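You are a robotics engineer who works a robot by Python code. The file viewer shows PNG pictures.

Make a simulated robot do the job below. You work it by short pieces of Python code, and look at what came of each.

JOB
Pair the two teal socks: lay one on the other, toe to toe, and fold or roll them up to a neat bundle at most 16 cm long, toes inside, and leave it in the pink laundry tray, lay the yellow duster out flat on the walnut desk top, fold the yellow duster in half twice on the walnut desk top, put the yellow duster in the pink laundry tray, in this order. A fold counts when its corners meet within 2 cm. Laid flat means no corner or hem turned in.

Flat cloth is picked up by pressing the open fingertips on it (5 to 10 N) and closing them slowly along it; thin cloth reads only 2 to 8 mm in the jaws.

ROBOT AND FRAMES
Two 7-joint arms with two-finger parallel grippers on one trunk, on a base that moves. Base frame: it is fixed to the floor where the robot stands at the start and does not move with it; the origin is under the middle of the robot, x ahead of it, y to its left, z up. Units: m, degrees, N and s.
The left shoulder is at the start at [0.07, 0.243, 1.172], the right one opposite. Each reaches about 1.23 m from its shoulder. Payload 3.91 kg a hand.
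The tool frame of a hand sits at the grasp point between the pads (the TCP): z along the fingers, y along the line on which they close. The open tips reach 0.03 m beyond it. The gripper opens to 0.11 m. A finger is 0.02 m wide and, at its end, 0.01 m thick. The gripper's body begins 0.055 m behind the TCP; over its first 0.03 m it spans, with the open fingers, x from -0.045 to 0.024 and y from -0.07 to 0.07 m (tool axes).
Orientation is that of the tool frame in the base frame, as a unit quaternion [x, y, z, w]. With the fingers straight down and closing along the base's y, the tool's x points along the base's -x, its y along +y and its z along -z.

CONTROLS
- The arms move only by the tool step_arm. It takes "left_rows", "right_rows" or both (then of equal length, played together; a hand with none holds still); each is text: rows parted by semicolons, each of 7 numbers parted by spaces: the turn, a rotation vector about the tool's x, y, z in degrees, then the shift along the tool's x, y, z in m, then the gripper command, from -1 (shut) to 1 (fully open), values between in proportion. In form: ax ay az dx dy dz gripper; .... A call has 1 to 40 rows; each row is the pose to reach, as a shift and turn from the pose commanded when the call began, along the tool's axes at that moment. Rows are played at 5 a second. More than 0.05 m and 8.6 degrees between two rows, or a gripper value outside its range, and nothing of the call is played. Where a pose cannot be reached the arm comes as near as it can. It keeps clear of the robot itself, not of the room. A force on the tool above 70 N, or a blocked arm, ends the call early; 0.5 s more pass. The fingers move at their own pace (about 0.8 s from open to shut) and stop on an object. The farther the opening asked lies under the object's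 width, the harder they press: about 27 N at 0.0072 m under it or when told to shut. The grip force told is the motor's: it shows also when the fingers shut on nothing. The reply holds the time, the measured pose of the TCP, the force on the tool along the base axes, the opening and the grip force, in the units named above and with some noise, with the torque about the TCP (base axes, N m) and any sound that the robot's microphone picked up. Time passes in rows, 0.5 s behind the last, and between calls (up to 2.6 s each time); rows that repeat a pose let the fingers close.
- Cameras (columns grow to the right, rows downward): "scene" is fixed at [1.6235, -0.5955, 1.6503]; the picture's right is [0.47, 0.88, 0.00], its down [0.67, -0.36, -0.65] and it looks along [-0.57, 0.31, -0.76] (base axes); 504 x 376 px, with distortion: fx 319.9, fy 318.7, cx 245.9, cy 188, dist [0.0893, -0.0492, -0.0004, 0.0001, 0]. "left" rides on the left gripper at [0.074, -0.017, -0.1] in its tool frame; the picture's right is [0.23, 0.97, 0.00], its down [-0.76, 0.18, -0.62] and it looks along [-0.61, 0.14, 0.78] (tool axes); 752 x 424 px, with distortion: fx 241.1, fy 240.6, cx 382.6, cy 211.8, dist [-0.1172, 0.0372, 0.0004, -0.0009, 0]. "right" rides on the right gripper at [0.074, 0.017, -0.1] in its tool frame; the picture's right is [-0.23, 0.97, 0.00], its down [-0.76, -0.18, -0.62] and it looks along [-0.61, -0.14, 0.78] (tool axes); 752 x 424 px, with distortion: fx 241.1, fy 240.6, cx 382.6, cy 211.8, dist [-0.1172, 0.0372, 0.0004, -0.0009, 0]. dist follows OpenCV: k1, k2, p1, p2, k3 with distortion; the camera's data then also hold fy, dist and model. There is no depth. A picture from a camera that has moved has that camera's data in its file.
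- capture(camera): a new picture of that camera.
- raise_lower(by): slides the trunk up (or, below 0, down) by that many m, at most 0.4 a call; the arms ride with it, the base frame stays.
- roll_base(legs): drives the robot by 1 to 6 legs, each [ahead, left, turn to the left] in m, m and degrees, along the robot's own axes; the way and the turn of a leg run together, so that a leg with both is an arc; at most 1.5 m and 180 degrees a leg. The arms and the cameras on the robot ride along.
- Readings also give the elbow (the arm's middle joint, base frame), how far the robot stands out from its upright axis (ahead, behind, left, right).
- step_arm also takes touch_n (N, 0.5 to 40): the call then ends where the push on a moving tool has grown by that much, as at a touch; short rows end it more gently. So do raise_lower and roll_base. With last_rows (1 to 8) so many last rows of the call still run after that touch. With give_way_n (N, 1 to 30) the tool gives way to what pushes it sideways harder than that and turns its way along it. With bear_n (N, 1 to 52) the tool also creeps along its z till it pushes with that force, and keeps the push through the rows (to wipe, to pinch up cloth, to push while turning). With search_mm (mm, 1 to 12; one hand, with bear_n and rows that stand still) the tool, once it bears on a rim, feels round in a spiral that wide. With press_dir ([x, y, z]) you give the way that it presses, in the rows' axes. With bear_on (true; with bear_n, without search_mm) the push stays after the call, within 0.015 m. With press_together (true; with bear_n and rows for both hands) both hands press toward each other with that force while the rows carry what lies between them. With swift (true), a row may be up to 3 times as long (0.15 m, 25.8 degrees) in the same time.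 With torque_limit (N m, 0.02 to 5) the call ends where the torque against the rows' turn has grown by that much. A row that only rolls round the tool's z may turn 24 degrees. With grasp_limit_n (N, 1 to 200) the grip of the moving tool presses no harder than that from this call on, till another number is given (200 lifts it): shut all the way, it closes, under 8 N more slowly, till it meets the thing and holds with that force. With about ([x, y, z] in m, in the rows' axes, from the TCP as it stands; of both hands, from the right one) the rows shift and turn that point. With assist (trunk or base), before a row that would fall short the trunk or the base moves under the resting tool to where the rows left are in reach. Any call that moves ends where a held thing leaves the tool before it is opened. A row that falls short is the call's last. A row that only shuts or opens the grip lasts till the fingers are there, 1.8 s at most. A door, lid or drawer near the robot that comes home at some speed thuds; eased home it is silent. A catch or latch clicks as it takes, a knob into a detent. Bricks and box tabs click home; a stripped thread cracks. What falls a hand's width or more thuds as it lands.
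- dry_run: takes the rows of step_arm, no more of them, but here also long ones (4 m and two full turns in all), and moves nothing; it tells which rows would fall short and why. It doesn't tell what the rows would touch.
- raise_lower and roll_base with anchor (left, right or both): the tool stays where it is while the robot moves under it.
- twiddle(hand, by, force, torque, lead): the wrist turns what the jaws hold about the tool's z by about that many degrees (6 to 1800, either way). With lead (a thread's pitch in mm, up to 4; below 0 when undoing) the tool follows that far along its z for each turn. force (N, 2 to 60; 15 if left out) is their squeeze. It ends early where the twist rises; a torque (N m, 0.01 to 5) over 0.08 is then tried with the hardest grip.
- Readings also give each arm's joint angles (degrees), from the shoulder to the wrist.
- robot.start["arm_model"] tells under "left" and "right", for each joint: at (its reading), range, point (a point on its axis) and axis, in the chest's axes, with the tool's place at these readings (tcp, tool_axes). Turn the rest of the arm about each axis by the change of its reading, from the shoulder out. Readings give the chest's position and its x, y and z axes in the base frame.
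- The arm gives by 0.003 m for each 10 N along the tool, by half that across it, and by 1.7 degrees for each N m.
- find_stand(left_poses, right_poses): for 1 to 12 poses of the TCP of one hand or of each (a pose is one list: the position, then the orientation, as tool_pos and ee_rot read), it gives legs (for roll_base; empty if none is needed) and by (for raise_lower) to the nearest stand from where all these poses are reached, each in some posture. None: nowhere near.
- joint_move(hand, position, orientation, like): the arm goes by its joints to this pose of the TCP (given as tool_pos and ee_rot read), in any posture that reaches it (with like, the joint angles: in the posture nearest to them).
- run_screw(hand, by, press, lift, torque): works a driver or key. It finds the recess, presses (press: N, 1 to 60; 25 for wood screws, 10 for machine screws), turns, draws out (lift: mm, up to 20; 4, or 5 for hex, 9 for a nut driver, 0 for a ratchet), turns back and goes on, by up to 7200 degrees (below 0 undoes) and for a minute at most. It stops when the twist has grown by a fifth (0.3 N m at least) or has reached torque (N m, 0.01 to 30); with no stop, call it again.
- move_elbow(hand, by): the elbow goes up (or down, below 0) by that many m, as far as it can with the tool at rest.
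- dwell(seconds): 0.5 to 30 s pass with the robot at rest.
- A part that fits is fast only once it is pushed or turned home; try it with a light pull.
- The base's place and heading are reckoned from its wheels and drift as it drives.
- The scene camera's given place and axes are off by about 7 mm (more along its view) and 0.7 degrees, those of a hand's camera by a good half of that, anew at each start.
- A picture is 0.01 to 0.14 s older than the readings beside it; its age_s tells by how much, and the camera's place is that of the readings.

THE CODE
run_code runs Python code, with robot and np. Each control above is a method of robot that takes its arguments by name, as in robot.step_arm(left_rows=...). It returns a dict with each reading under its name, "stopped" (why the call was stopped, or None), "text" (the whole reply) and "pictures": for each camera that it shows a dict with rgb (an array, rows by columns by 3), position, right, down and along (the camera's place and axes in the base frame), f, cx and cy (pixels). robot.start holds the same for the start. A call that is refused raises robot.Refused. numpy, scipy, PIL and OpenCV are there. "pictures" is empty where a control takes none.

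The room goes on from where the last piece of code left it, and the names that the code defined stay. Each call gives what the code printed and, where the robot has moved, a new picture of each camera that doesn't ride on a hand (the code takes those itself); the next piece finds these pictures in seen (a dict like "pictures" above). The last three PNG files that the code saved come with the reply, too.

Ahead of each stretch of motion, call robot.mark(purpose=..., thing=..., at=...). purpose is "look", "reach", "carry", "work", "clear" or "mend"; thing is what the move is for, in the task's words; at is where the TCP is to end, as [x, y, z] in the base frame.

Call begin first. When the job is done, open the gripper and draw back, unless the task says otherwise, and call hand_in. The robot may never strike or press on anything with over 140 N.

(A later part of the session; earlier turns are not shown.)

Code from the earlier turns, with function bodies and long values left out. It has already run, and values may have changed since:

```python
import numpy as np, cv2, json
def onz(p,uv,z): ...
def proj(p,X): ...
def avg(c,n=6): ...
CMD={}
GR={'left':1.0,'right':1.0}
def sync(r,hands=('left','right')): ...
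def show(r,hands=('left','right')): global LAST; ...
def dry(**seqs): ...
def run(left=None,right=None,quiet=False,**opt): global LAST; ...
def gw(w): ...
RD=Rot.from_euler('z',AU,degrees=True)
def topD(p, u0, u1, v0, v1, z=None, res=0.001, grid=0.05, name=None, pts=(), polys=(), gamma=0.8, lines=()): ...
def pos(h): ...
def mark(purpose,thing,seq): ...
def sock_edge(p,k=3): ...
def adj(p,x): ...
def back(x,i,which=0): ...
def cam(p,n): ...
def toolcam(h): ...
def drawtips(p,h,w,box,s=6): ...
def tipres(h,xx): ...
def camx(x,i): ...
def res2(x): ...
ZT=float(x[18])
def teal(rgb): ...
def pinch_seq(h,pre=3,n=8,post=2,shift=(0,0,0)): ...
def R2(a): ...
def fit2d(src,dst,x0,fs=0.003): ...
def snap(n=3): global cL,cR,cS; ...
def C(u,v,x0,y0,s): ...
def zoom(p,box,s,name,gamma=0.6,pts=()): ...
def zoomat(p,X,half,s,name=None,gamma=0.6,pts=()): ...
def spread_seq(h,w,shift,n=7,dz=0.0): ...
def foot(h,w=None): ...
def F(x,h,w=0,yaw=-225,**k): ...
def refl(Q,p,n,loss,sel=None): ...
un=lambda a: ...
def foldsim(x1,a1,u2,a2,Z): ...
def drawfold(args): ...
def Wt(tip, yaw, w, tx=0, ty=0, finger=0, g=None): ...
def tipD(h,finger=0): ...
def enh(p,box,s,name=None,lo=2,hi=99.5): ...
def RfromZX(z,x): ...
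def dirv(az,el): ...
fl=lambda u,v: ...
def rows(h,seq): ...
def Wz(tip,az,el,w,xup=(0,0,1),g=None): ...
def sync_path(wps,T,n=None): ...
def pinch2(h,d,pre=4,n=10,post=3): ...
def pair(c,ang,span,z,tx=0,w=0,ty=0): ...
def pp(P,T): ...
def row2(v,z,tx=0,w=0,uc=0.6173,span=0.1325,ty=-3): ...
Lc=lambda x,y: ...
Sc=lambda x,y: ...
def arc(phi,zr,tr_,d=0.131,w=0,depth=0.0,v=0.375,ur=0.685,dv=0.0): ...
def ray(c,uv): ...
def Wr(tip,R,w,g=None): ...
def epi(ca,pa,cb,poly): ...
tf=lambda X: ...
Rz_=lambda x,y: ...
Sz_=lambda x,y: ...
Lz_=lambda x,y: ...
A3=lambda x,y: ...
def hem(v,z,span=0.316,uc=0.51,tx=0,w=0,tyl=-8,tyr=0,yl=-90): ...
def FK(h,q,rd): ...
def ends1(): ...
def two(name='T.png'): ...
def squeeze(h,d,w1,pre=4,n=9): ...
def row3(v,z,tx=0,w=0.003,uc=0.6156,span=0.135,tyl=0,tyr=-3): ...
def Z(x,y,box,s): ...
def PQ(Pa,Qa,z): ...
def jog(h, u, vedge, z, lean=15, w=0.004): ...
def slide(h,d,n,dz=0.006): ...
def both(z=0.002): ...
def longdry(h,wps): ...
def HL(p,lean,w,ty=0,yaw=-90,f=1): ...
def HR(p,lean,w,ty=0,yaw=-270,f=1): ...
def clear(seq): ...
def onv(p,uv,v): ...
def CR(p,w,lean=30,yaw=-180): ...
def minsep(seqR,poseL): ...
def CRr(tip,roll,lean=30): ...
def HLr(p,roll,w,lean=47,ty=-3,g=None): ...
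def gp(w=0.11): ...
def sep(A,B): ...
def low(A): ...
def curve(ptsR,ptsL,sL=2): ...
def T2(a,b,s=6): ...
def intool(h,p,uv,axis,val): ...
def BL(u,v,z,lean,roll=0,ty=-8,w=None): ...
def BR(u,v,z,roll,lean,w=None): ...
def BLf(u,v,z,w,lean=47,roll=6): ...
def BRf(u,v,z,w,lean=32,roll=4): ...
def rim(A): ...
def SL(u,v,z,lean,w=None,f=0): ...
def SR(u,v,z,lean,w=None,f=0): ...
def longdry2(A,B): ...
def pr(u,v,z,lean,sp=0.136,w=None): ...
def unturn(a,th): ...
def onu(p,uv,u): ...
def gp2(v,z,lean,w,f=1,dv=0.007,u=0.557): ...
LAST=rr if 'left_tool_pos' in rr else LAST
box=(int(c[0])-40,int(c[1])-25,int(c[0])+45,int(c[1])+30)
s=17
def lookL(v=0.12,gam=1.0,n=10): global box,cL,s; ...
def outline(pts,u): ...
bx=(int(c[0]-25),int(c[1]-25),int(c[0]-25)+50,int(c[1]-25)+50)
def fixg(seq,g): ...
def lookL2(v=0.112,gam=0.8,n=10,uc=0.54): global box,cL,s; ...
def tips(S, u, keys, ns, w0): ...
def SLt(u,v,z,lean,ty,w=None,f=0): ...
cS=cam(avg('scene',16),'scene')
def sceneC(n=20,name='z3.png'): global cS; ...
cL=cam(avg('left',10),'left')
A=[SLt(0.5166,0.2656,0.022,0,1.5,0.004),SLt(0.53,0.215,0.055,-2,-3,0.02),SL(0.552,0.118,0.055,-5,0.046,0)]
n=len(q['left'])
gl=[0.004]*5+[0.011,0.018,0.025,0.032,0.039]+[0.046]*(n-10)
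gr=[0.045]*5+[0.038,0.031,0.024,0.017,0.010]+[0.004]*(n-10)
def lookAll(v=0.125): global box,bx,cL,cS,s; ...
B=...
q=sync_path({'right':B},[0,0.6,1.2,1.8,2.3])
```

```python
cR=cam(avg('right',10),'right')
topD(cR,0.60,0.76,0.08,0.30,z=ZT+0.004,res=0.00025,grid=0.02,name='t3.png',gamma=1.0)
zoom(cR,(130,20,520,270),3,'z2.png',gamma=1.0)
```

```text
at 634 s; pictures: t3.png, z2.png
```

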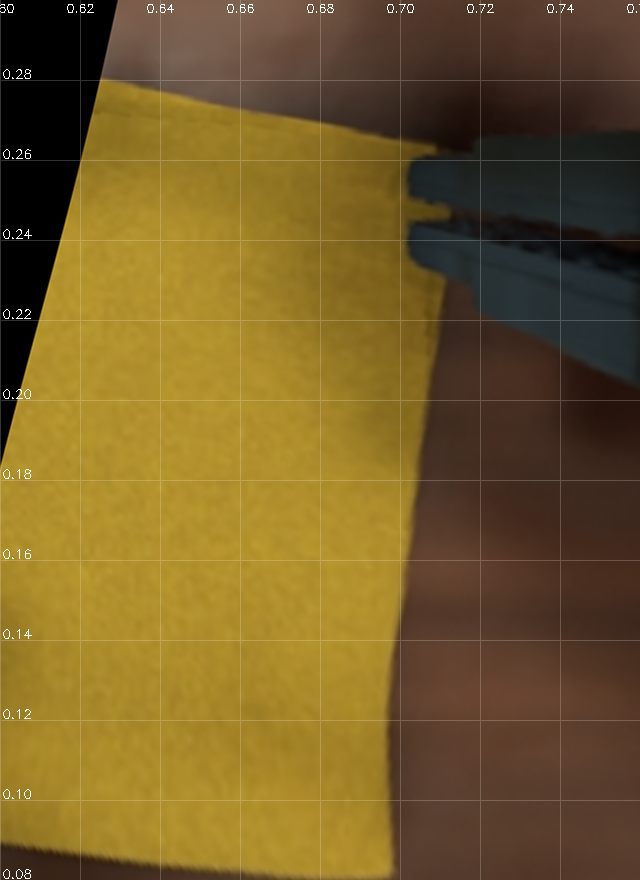

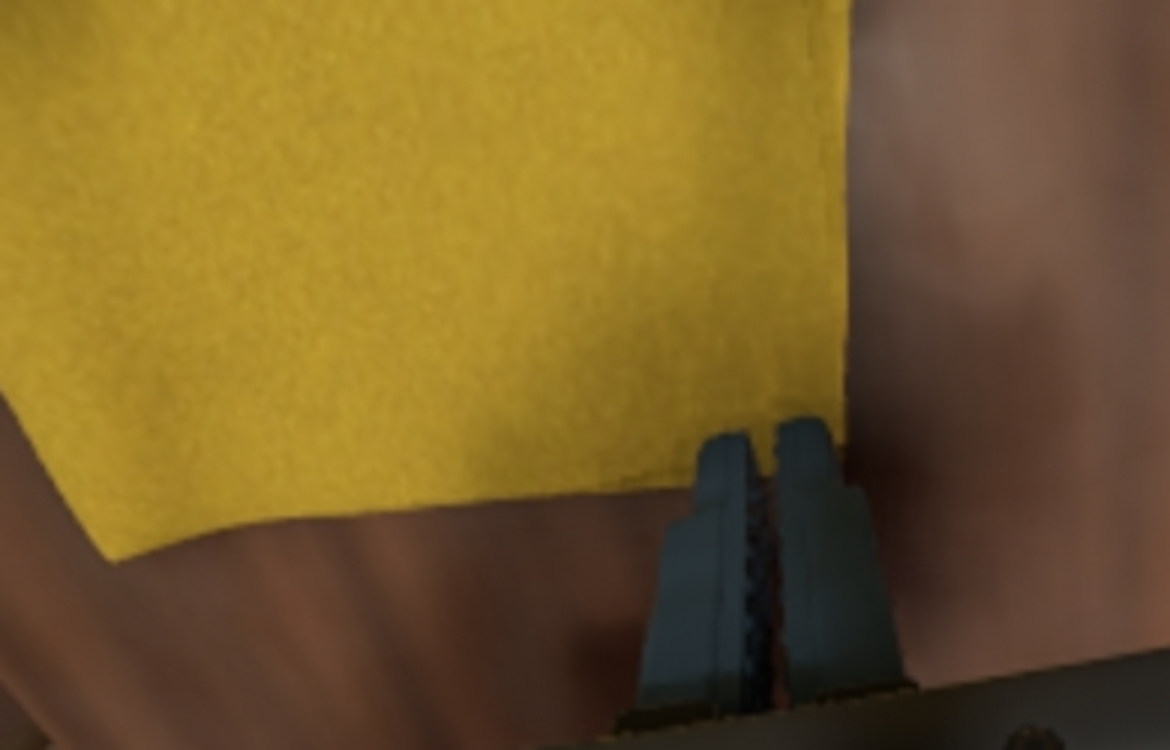

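```python
print(box,cL['position']-[0,0,ZT])
print('outer bottom',onz(cL,Z(520,185,box,s),ZT+0.001),'inner bottom',onz(cL,Z(740,152,box,s),ZT+0.002),'L2 edge',onz(cL,Z(960,200,box,s),ZT+0.003),'L1 edge',onz(cL,Z(1020,342,box,s),ZT+0.004))
for u in (0.526,0.528): outline([(520,185),(470,195),(458,225),(490,290),(550,345),(620,385),(705,410),(790,380),(865,325),(950,322),(1020,342)],u)
for u in (0.521,): outline([(740,152),(650,165),(585,198),(650,195),(760,178),(870,180),(960,200)],u)
for q_ in [(755,410),(720,520),(670,640),(620,780)]:
    print('crest',np.round(onz(cL,Z(q_[0],q_[1],box,s),ZT+0.02),4))
for q_ in [(455,225),(400,370),(310,590),(235,820)]:
    print('nearwall',np.round(onz(cL,Z(q_[0],q_[1],box,s),ZT+0.007),4))
topD(cL,0.50,0.72,0.07,0.31,z=ZT+0.004,res=0.0003,grid=0.02,name='t1.png',gamma=1.2)
```

```text
(339, 81, 439, 151) [0.46364301 0.09397316 0.17226602]
outer bottom [[0.52633651 0.11901729 0.78228474]] inner bottom [[0.52131016 0.13092529 0.78328474]] L2 edge [[0.52078051 0.1441931  0.78428474]] L1 edge [[0.52789663 0.15036165 0.78528474]]
[[0.1189, 0.0019], [0.1157, 0.0051], [0.1148, 0.01], [0.1163, 0.0181], [0.1192, 0.0237], [0.1228, 0.027], [0.1273, 0.0279], [0.1328, 0.0217], [0.1386, 0.0117], [0.1444, 0.0084], [0.1487, 0.009]]
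arc 0.0643
[[0.1197, -0.0035], [0.1164, -0.0002], [0.1155, 0.0048], [0.117, 0.0132], [0.12, 0.019], [0.1237, 0.0223], [0.1284, 0.0232], [0.134, 0.0169], [0.1401, 0.0065], [0.146, 0.0031], [0.1505, 0.0037]]
arc 0.0664
[[0.1307, 0.0029], [0.1248, 0.0083], [0.1205, 0.0154], [0.1244, 0.0129], [0.1315, 0.0064], [0.1387, 0.0026], [0.1444, 0.0023]]
arc 0.0444
crest [[0.5288 0.1318 0.8013]]
crest [[0.5356 0.1318 0.8013]]
crest [[0.5436 0.131  0.8013]]
crest [[0.5534 0.1306 0.8013]]
nearwall [[0.5272 0.115  0.7883]]
nearwall [[0.5364 0.1138 0.7883]]
nearwall [[0.5515 0.1112 0.7883]]
nearwall [[0.569  0.1094 0.7883]]
at 634 s; pictures: t1.png
```

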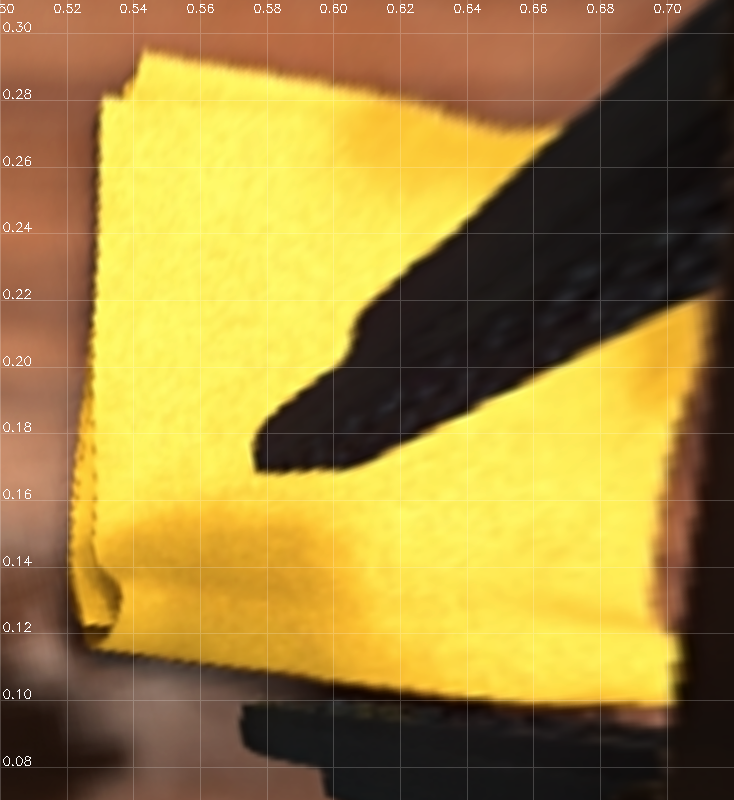

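```python
U=0.547
A=[SL(U,0.128,0.036,-3,0.036,1),SL(U,0.1265,0.0255,-3,0.036,1),SL(U,0.1305,0.016,-3,0.036,1),SL(U,0.1355,0.0062,-3,0.036,1)]
q=sync_path({'left':A},[0,0.8,1.4,2.1,2.9]); q['left']=fixg(q['left'],gw(0.036))
print(low(q['left']).min(),sep(q['left'],[(CMD['right'][0],CMD['right'][1],GR['right'])]*len(q['left'])).min())
mark('reach','yellow duster',q['left'])
r=run(**q)
print(tipD('left',1)-[0,0,ZT],tipD('left',-1)-[0,0,ZT])
def lookL3(v=0.135,gam=0.7,n=12):
    global cL,box,s
    cL=cam(avg('left',n),'left')
    c=proj(cL,np.array([[0.532,v,ZT+0.012]])).reshape(-1)
    box=(int(c[0])-55,int(c[1])-38,int(c[0])+75,int(c[1])+48); s=11; print(box)
    zoom(cL,box,s,'z1.png',gamma=gam)
    topD(cL,0.50,0.62,0.07,0.31,z=ZT+0.004,res=0.00025,grid=0.02,name='t1.png',gamma=1.5)
lookL3(); p20L=cL
```

```text
0.002 0.066
t 637.9 stopped: None | base [0.4954, -0.8486, 71.3]
  left [0.8585, -0.4066, 0.8166] F [-0.4, 0.0, 0.8] w 0.0362 g 0.3 q [77.6, 11.7, -103.2, 112.1, 66.9, -73.5, 14.5] elb [0.3876, -0.1844, 1.1018]
   ["left joints allow a turn about the tool's z of: [190.0, -190.0]", 'stops so far: 1']
[0.54721029 0.13769786 0.00667579] [0.54750876 0.10155802 0.00461108]
(359, 126, 489, 212)
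at 638 s; pictures: scene, z1.png, t1.png
```

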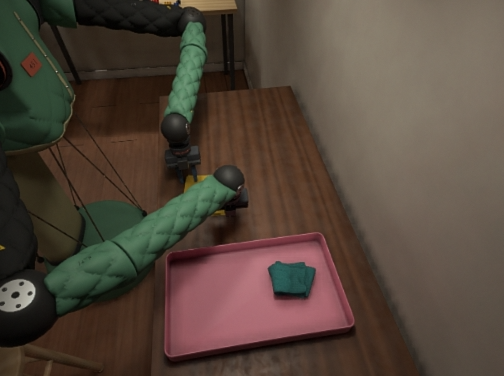

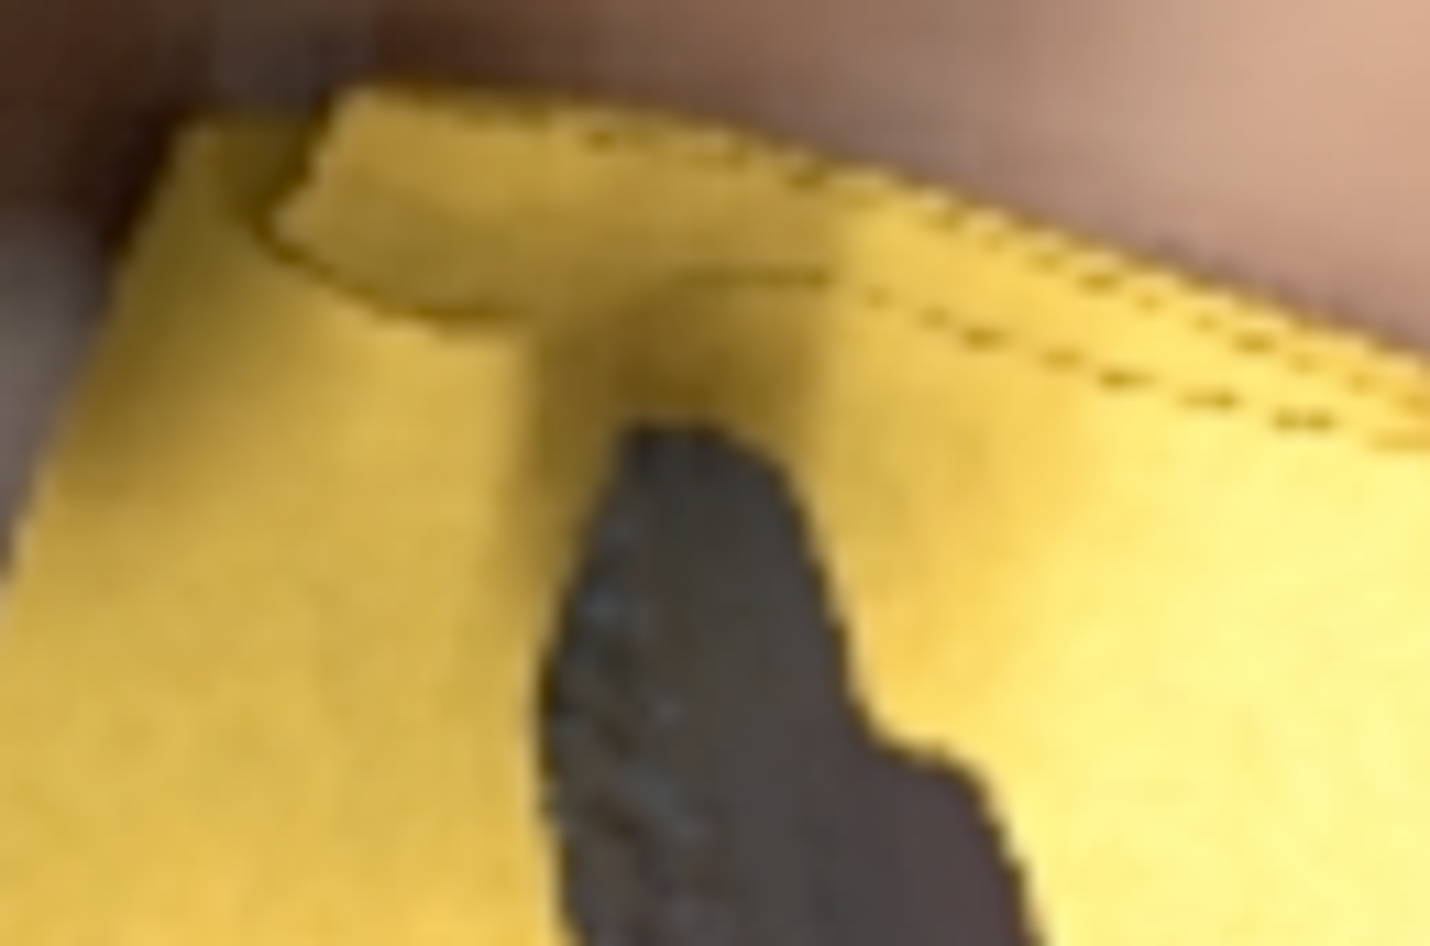

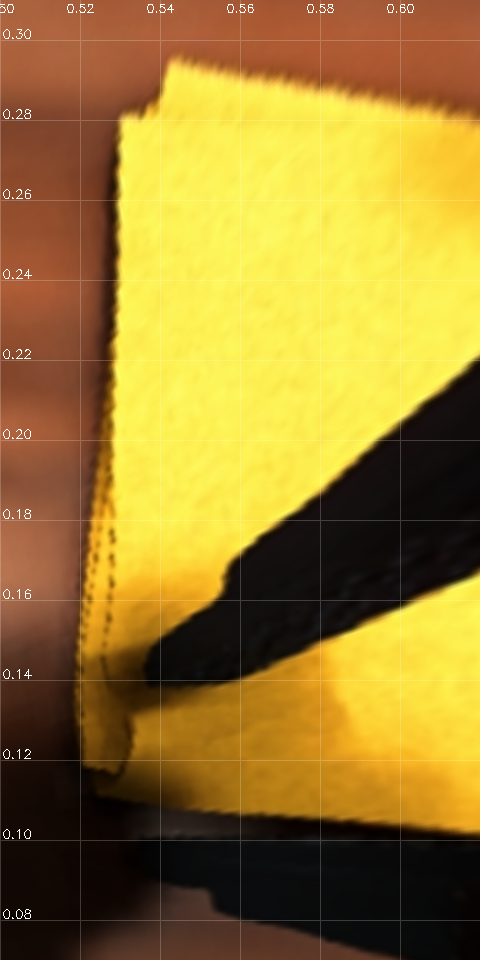

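```python
A=[SL(0.547,0.122,0.036,-3,0.036,0),SL(0.550,0.22,0.045,0,0.02,0),SL(0.5515,0.2995,0.014,0,0.004,0)]
B=[SR(0.708,0.247,0.014,0,0.004,0),SR(0.695,0.249,0.022,0,0.004,0),SR(0.686,0.250,0.013,0,0.004,0)]
q=sync_path({'left':A,'right':B},[0,0.9,1.7,2.8]); n=len(q['left'])
gl=[0.036]*6+[0.030,0.024,0.018,0.011]+[0.004]*(n-10)
q['left']=[(p,R,gw(w_)) for (p,R,_),w_ in zip(q['left'],gl)]; q['right']=fixg(q['right'],GR['right'])
print(low(q['left']),low(q['right']),sep(q['left'],q['right']))
dry(**q)
mark('mend','yellow duster',q['left'])
r=run(**q)
for h in('left','right'): print(h,tipD(h,0)-[0,0,ZT])
cL=cam(avg('left',10),'left'); cR=cam(avg('right',8),'right')
topD(cL,0.50,0.62,0.09,0.33,z=ZT+0.004,res=0.00025,grid=0.02,name='t1.png',gamma=1.2)
topD(cR,0.56,0.74,0.10,0.32,z=ZT+0.004,res=0.00028,grid=0.02,name='t3.png',gamma=1.0)
```

```text
[0.005 0.011 0.019 0.026 0.031 0.035 0.039 0.041 0.043 0.043 0.041 0.037
 0.03  0.022 0.016 0.013] [0.004 0.005 0.007 0.009 0.011 0.013 0.016 0.018 0.02  0.02  0.019 0.018
 0.017 0.014 0.012 0.011] [0.072 0.072 0.071 0.069 0.067 0.064 0.058 0.053 0.049 0.046 0.045 0.042
 0.04  0.038 0.039 0.039]
DRY every row is in reach
t 641.6 stopped: None | base [0.4954, -0.8486, 71.3]
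  left [0.923, -0.2348, 0.8251] F [-0.2, 0.5, -0.3] w 0.0044 g 0.1 q [79.3, 10.2, -98.5, 89.9, 80.0, -72.0, -9.3] elb [0.4048, -0.1845, 1.118]
  right [1.043, -0.3325, 0.8227] F [0.8, -0.4, 0.4] w 0.004 g 0.1 q [62.9, 66.2, -80.6, 113.2, -98.4, 71.1, -44.1] elb [1.2785, -0.7981, 1.1121]
   ["left joints allow a turn about the tool's z of: [160.0, -210.0]", "right joints allow a turn about the tool's z of: [210.0, -120.0]", 'stops so far: 1']
left [0.55178736 0.30136236 0.0140838 ]
right [0.68696641 0.24857516 0.01207309]
at 642 s; pictures: scene, t1.png, t3.png
```

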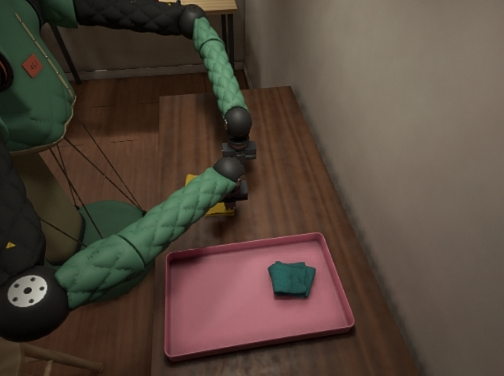

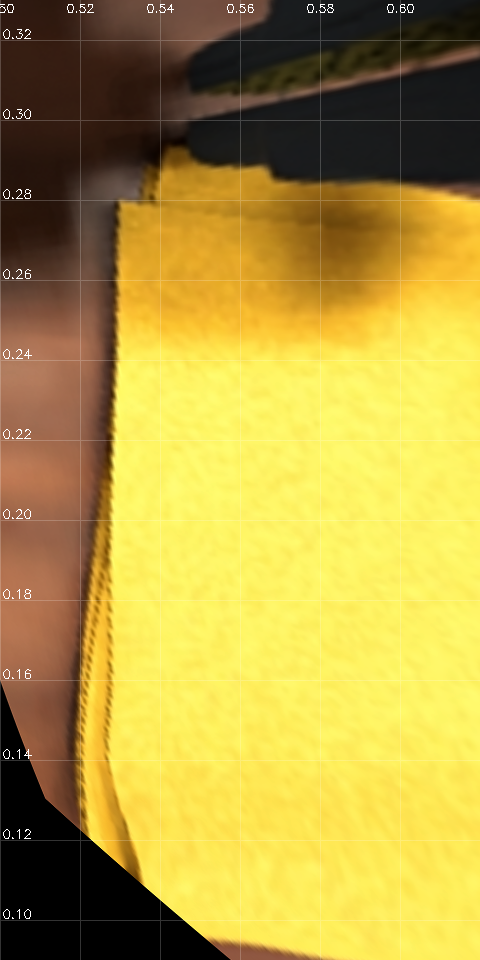

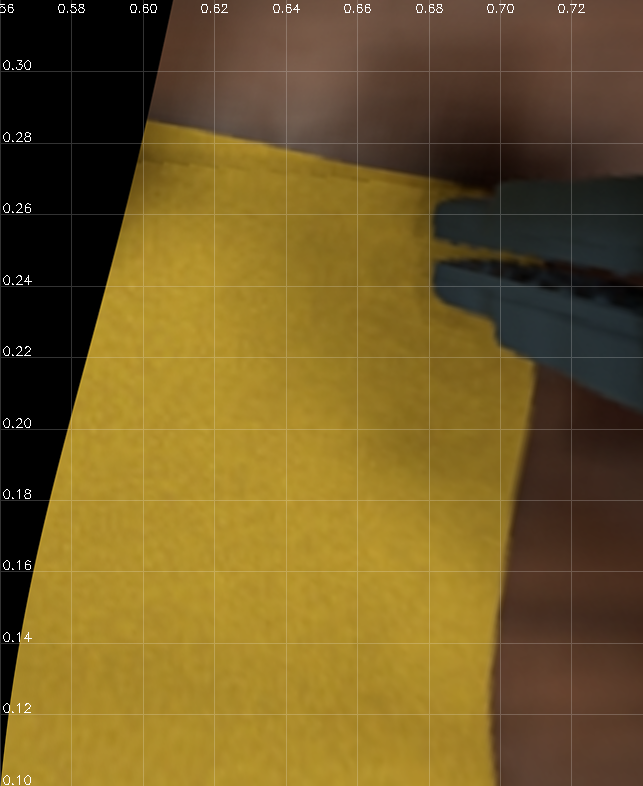

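```python
A=[SL(0.551,0.297,0.009,0,0.004,0),SL(0.5503,0.2958,0.005,0,0.004,0),SL(0.5503,0.2958,0.003,0,0.004,0)]
B=[SR(0.686,0.250,0.011,0,0.004,0),SR(0.685,0.250,0.0095,0,0.004,0),SR(0.685,0.250,0.008,0,0.004,0)]
mark('mend','yellow duster',A)
r=run(left=A,right=B,quiet=True)
p,R=CMD['left']; r=run(left=[(p,R,GR['left'])]*3,bear_n=6,bear_on=True); print(tipD('left',0)-[0,0,ZT])
p,R=CMD['right']; g=GR['right']
B=[(p,R,g)]*4+[(p+RD.apply([0.0015*(i+1),-0.0002*(i+1),0]),R,g) for i in range(7)]
mark('mend','yellow duster',B)
r=run(right=B,bear_n=2,bear_on=True); show(r,('left',))
for h in('left','right'): print(h,tipD(h,0)-[0,0,ZT])
cL=cam(avg('left',10),'left'); cR=cam(avg('right',8),'right')
topD(cL,0.50,0.62,0.09,0.33,z=ZT+0.004,res=0.00025,grid=0.02,name='t1.png',gamma=1.2)
topD(cR,0.56,0.74,0.10,0.32,z=ZT+0.004,res=0.00028,grid=0.02,name='t3.png',gamma=1.0)
```

```text
t 643.3 stopped: None | base [0.4954, -0.8486, 71.3]
  left [0.9207, -0.2367, 0.8127] F [-1.9, 0.2, 6.3] w 0.0045 g 0.5 q [78.4, 10.3, -98.8, 89.8, 79.2, -71.5, -9.2] elb [0.4012, -0.1851, 1.107]
   ["left joints allow a turn about the tool's z of: [160.0, -210.0]", 'stops so far: 1']
[0.55023898 0.29881235 0.0016838 ]
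t 645.9 stopped: None | base [0.4954, -0.8486, 71.3]
  right [1.0507, -0.3372, 0.8165] F [-0.8, 0.2, 1.2] w 0.004 g 0.0 q [62.2, 66.7, -80.6, 112.8, -98.4, 70.4, -45.2] elb [1.2795, -0.8072, 1.1132]
   ["right joints allow a turn about the tool's z of: [220.0, -120.0]", 'stops so far: 1']
t 645.9 stopped: None | base [0.4954, -0.8486, 71.3]
  left [0.9208, -0.2367, 0.8127] F [-1.4, 0.4, 6.0] w 0.0045 g 0.3 q [78.4, 10.3, -98.8, 89.8, 79.2, -71.5, -9.2] elb [0.4025, -0.1822, 1.1117]
   ["right joints allow a turn about the tool's z of: [220.0, -120.0]", 'stops so far: 1']
left [0.55033343 0.29884519 0.0016838 ]
right [0.69578291 0.24666486 0.00587309]
at 646 s; pictures: scene, t1.png, t3.png
```

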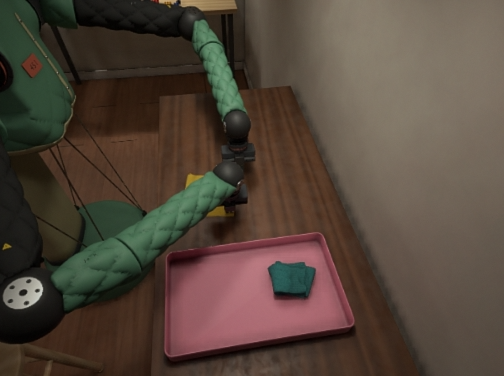

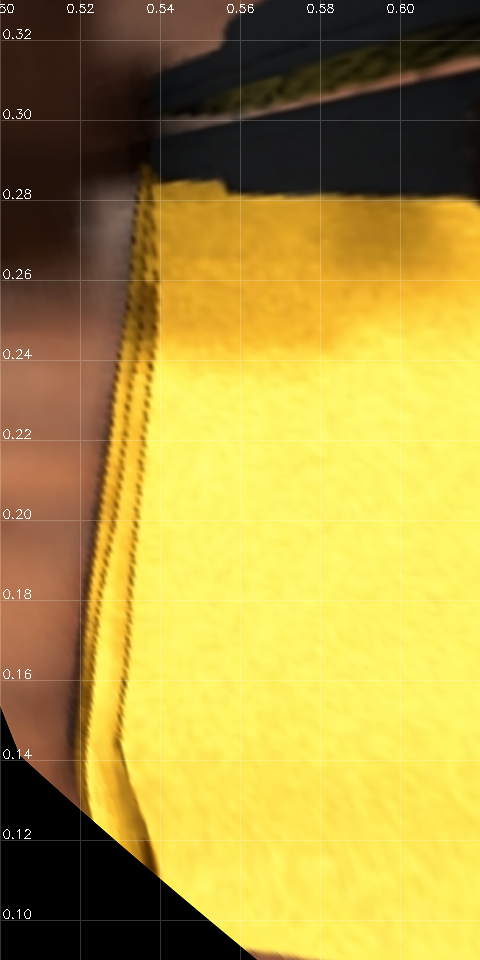

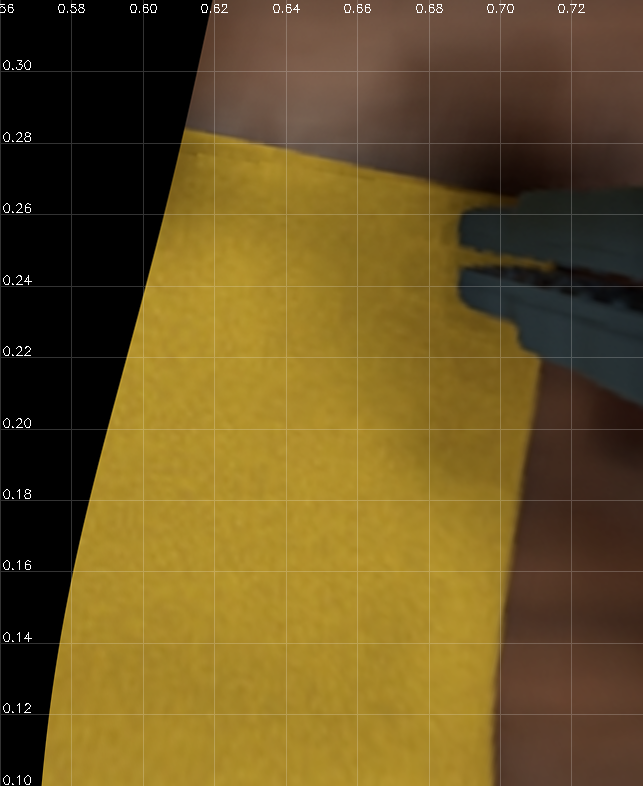

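```python
sync(LAST,('left','right'))
A=[SL(0.5503,0.2988,0.002,0,0.004,0),SL(0.549,0.300,0.018,0,0.004,0),SL(0.535,0.23,0.050,0,0.004,0),SLt(0.514,0.132,0.042,0,0.5,0.004)]
B=[SR(0.696,0.2467,0.018,0,0.004,0),SR(0.695,0.235,0.035,0,0.004,0),SR(0.692,0.20,0.045,0,0.004,0),SR(0.690,0.165,0.045,0,0.004,0)]
q=sync_path({'left':A,'right':B},[0,0.5,1.0,1.8,2.9])
q['left']=fixg(q['left'],GR['left']); q['right']=fixg(q['right'],GR['right'])
print(low(q['left']),low(q['right']),sep(q['left'],q['right']))
dry(**q)
mark('mend','yellow duster',q['left'])
r=run(**q)
for h in('left','right'): print(h,tipD(h,0)-[0,0,ZT])
lookAll(); p21L=cL
```

```text
[0.    0.    0.001 0.001 0.008 0.015 0.024 0.034 0.043 0.048 0.049 0.049
 0.048 0.047 0.045 0.043 0.042] [0.005 0.008 0.013 0.019 0.026 0.032 0.036 0.039 0.042 0.043 0.043 0.043
 0.043 0.043 0.043 0.043 0.043] [0.051 0.052 0.052 0.052 0.053 0.053 0.054 0.055 0.057 0.059 0.06  0.061
 0.061 0.062 0.063 0.062 0.061]
DRY every row is in reach
t 649.8 stopped: None | base [0.4954, -0.8486, 71.3]
  left [0.8333, -0.3846, 0.8508] F [-0.5, 0.0, -0.6] w 0.0044 g 0.1 q [81.6, 12.2, -102.1, 111.6, 76.7, -80.6, 11.1] elb [0.3829, -0.1783, 1.1416]
  right [1.0179, -0.4121, 0.8548] F [0.3, -0.4, 0.0] w 0.004 g 0.1 q [61.1, 73.3, -79.4, 124.5, -99.4, 71.1, -39.7] elb [1.2862, -0.8646, 1.1412]
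   ["left joints allow a turn about the tool's z of: [180.0, -180.0]", "right joints allow a turn about the tool's z of: [210.0, -130.0]", 'stops so far: 1']
left [0.51202164 0.13036219 0.03951622]
right [0.68940355 0.16515331 0.04417287]
at 650 s; pictures: scene, z1.png, t1.png, z3.png
```

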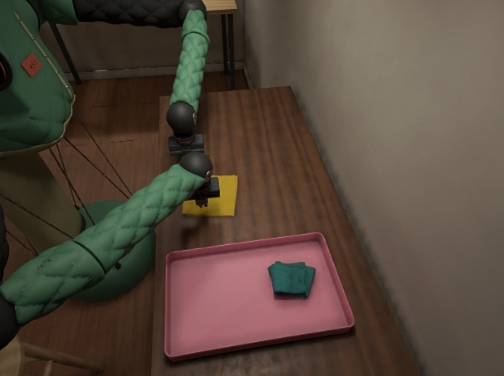

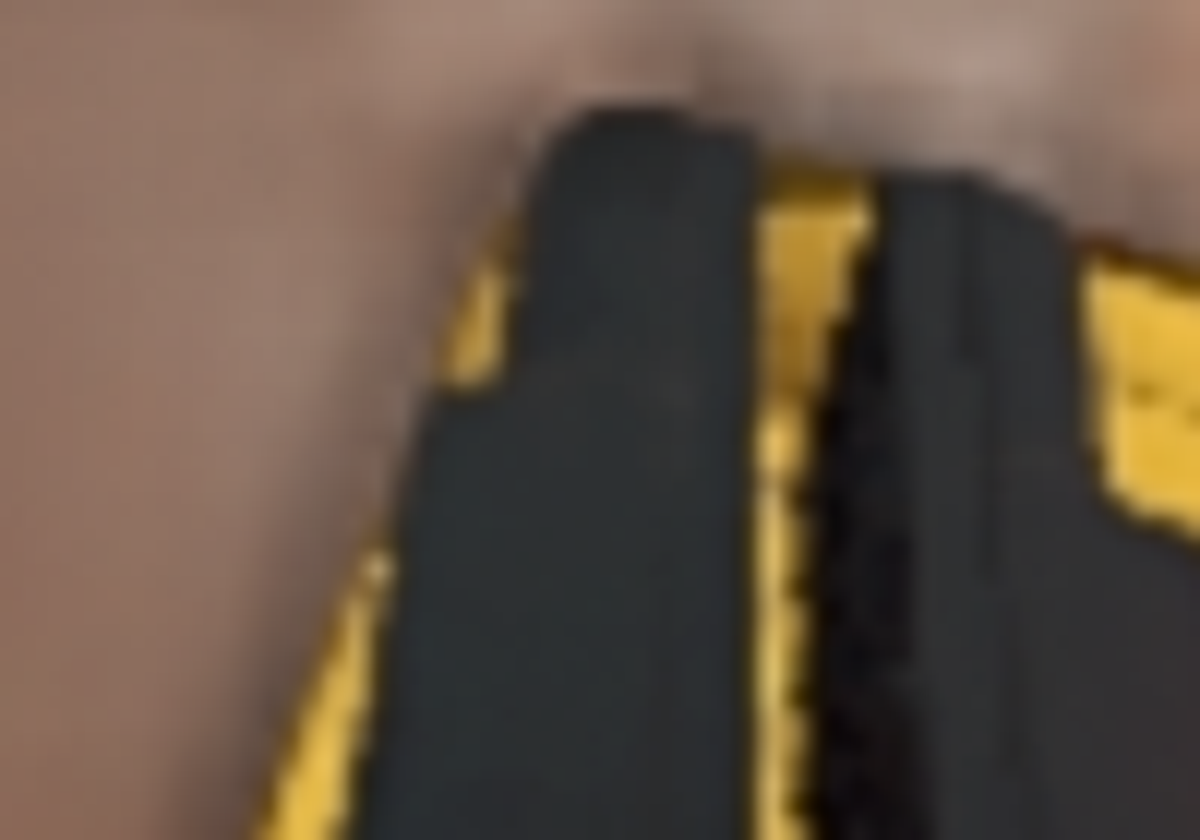

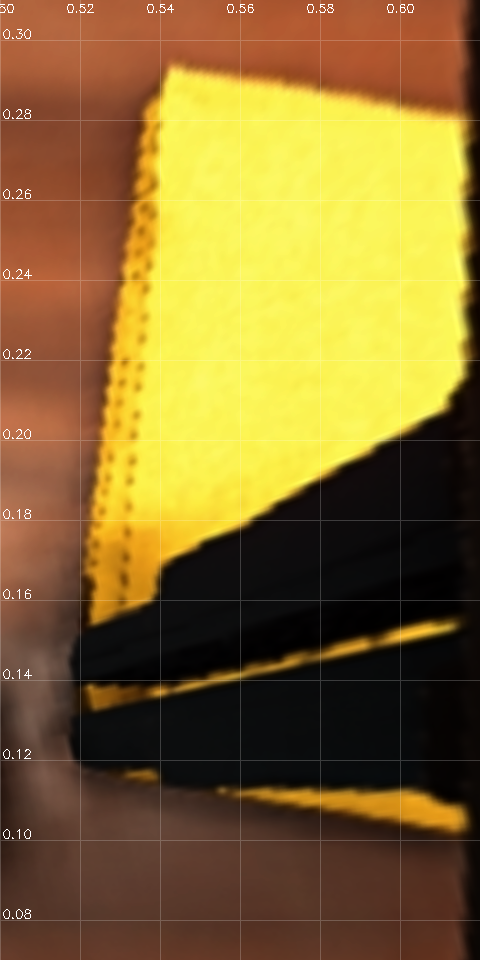

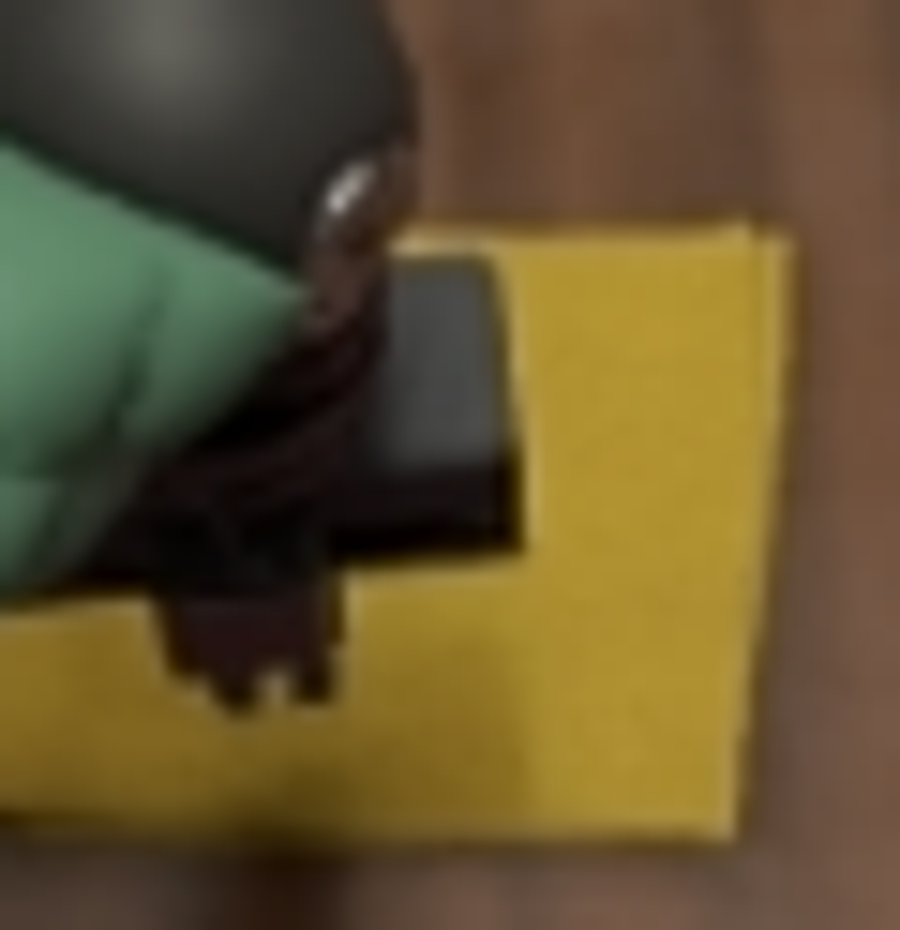

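```python
A=[SLt(0.5135,0.142,0.020,0,0.5,0.004),SLt(0.5155,0.147,0.0085,0,0.5,0.004)]
q=sync_path({'left':A},[0,0.6,1.2]); q['left']=fixg(q['left'],GR['left'])
mark('mend','yellow duster',q['left'])
r=run(**q); print(tipD('left',0)-[0,0,ZT])
cL=cam(avg('left',10),'left')
topD(cL,0.49,0.57,0.09,0.22,z=ZT+0.003,res=0.00014,grid=0.01,name='t1.png',gamma=0.9)
print(cL['position']-[0,0,ZT])
```

```text
t 651.6 stopped: None | base [0.4954, -0.8486, 71.3]
  left [0.8417, -0.3716, 0.817] F [-0.5, 0.1, -1.0] w 0.0044 g 0.1 q [79.5, 11.8, -103.4, 108.2, 74.8, -79.1, 8.9] elb [0.3896, -0.1795, 1.1198]
   ["left joints allow a turn about the tool's z of: [180.0, -180.0]", 'stops so far: 1']
[0.51568597 0.1453999  0.00571622]
[0.44426003 0.13052645 0.13639978]
at 652 s; pictures: scene, t1.png
```

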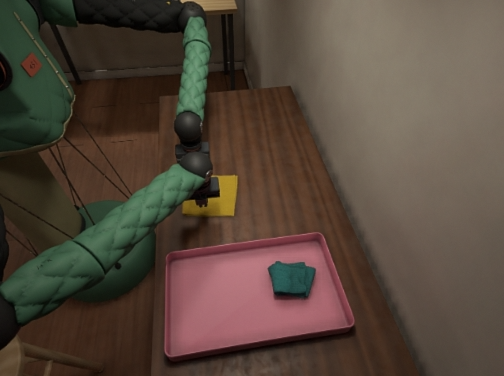

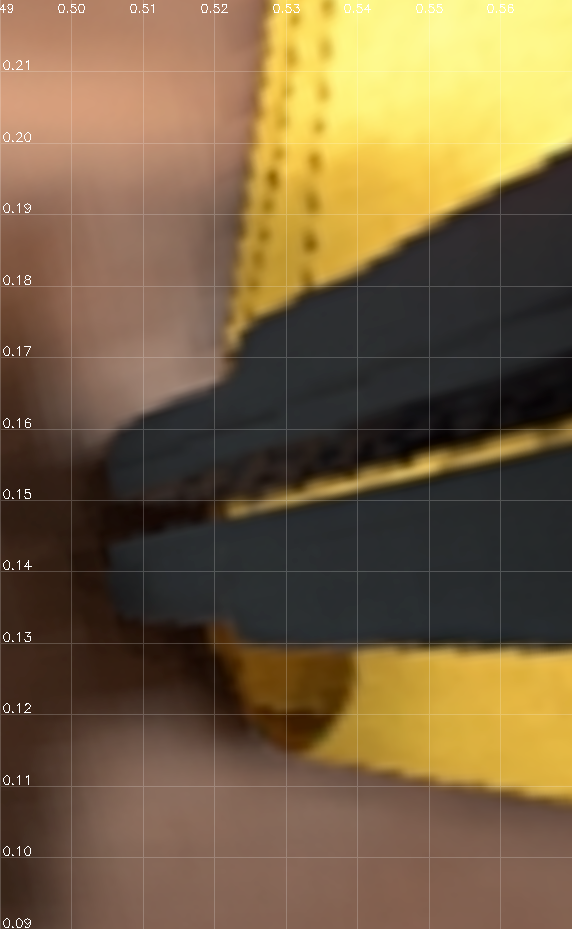

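```python
sync(LAST,('left',)); p,R=CMD['left']; g=GR['left']; p=p+RD.apply([0.0005,0,-0.002])
A=[(p,R,g)]*4+[(p+RD.apply([0,-0.0015*(i+1),0]),R,g) for i in range(6)]
mark('mend','yellow duster',A)
r=run(left=A,bear_n=3,bear_on=True); print(tipD('left',0)-[0,0,ZT])
cL=cam(avg('left',10),'left')
topD(cL,0.50,0.62,0.07,0.31,z=ZT+0.004,res=0.00025,grid=0.02,name='t1.png',gamma=1.3)
Y=sceneC()
```

```text
t 653.9 stopped: None | base [0.4954, -0.8486, 71.3]
  left [0.8404, -0.3784, 0.8128] F [1.1, -0.2, 1.9] w 0.0044 g 0.0 q [79.1, 11.7, -103.6, 108.9, 74.2, -79.1, 9.8] elb [0.389, -0.1805, 1.1169]
   ["left joints allow a turn about the tool's z of: [180.0, -180.0]", 'stops so far: 1']
[0.51669146 0.13855016 0.00151622]
at 654 s; pictures: scene, t1.png, z3.png
```

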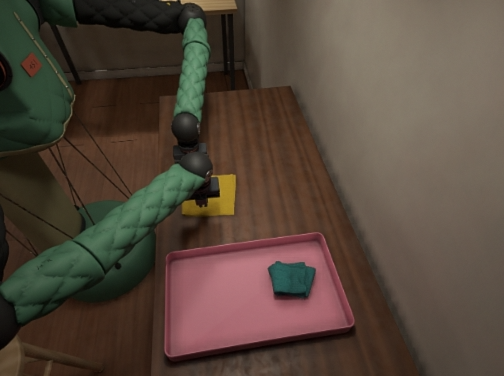

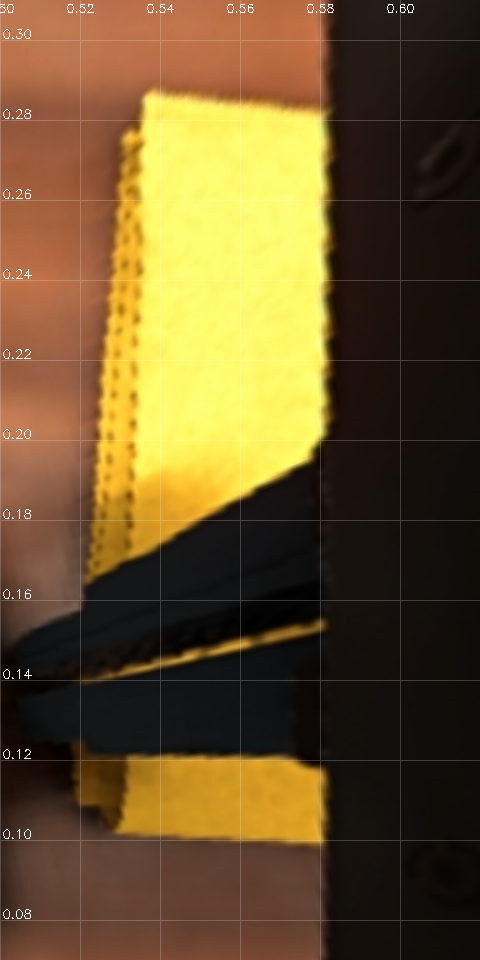

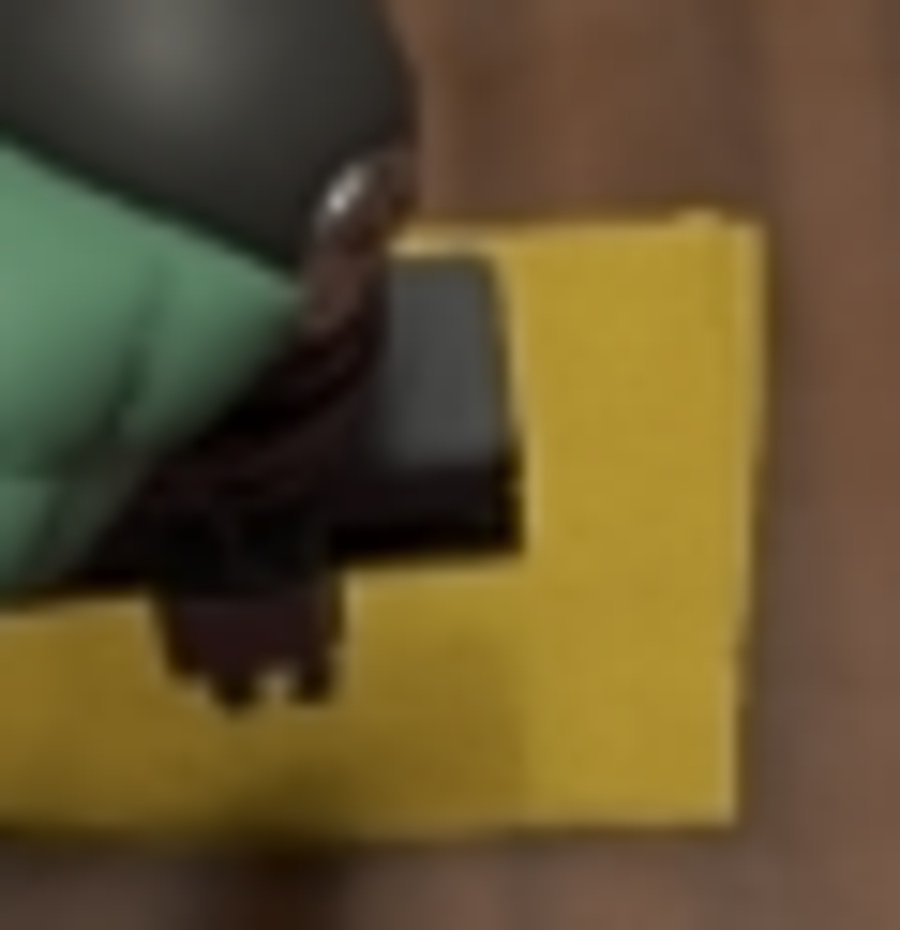

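```python
sync(LAST,('left',))
A=[SLt(0.5167,0.1386,0.020,0,0.5,0.004),SL(0.535,0.120,0.042,-3,0.02,0),SL(0.548,0.112,0.042,-3,0.040,0)]
B=[SR(0.688,0.150,0.044,0,0.004,0),SR(0.682,0.120,0.042,-2,0.02,0),SR(0.678,0.105,0.040,-3,0.040,0)]
q=sync_path({'left':A,'right':B},[0,0.6,1.3,2.0]); n=len(q['left'])
gl=[0.004]*5+[0.010,0.016,0.022,0.028,0.034]+[0.040]*(n-10)
for h in q: q[h]=[(p,R,gw(w_)) for (p,R,_),w_ in zip(q[h],gl)]
print(low(q['left']),sep(q['left'],q['right']))
mark('reach','yellow duster',q['left'])
r=run(**q)
for h in('left','right'): print(h,tipD(h,0)-[0,0,ZT])
```

```text
[0.003 0.008 0.014 0.02  0.027 0.034 0.039 0.039 0.039 0.039 0.039 0.039] [0.059 0.06  0.06  0.058 0.058 0.056 0.052 0.048 0.043 0.038 0.035 0.034]
t 656.7 stopped: None | base [0.4954, -0.8486, 71.3]
  left [0.8561, -0.4142, 0.8521] F [-0.1, -0.1, 0.4] w 0.0403 g 0.1 q [78.9, 12.0, -100.5, 114.3, 69.3, -76.1, 15.0] elb [0.3873, -0.1822, 1.1159]
  right [0.9873, -0.4662, 0.8499] F [-0.3, -0.2, -0.4] w 0.04 g 0.1 q [57.8, 77.4, -80.1, 132.6, -106.2, 67.5, -33.6] elb [1.2869, -0.9013, 1.1478]
   ["left joints allow a turn about the tool's z of: [190.0, -180.0]", "right joints allow a turn about the tool's z of: [200.0, -130.0]", 'stops so far: 1']
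left [0.54757126 0.11141576 0.04112775]
right [0.67839347 0.10550646 0.03929013]
at 657 s; pictures: scene
```

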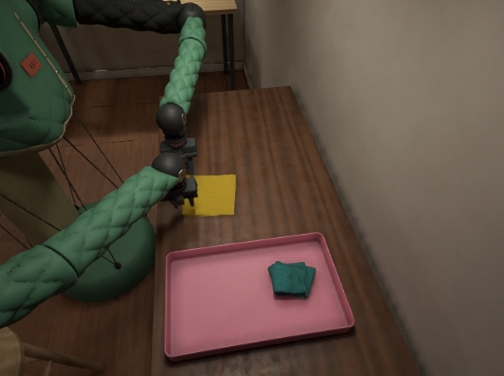

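```python
lookAll(v=0.118); p22L=cL; print(box,cL['position']-[0,0,ZT])
cR=cam(avg('right',8),'right')
topD(cR,0.56,0.74,0.06,0.30,z=ZT+0.006,res=0.0003,grid=0.02,name='z3.png',gamma=1.0)
```

```text
(344, 100, 444, 170) [0.45822047 0.08827082 0.15821566]
at 657 s; pictures: z1.png, t1.png, z3.png
```

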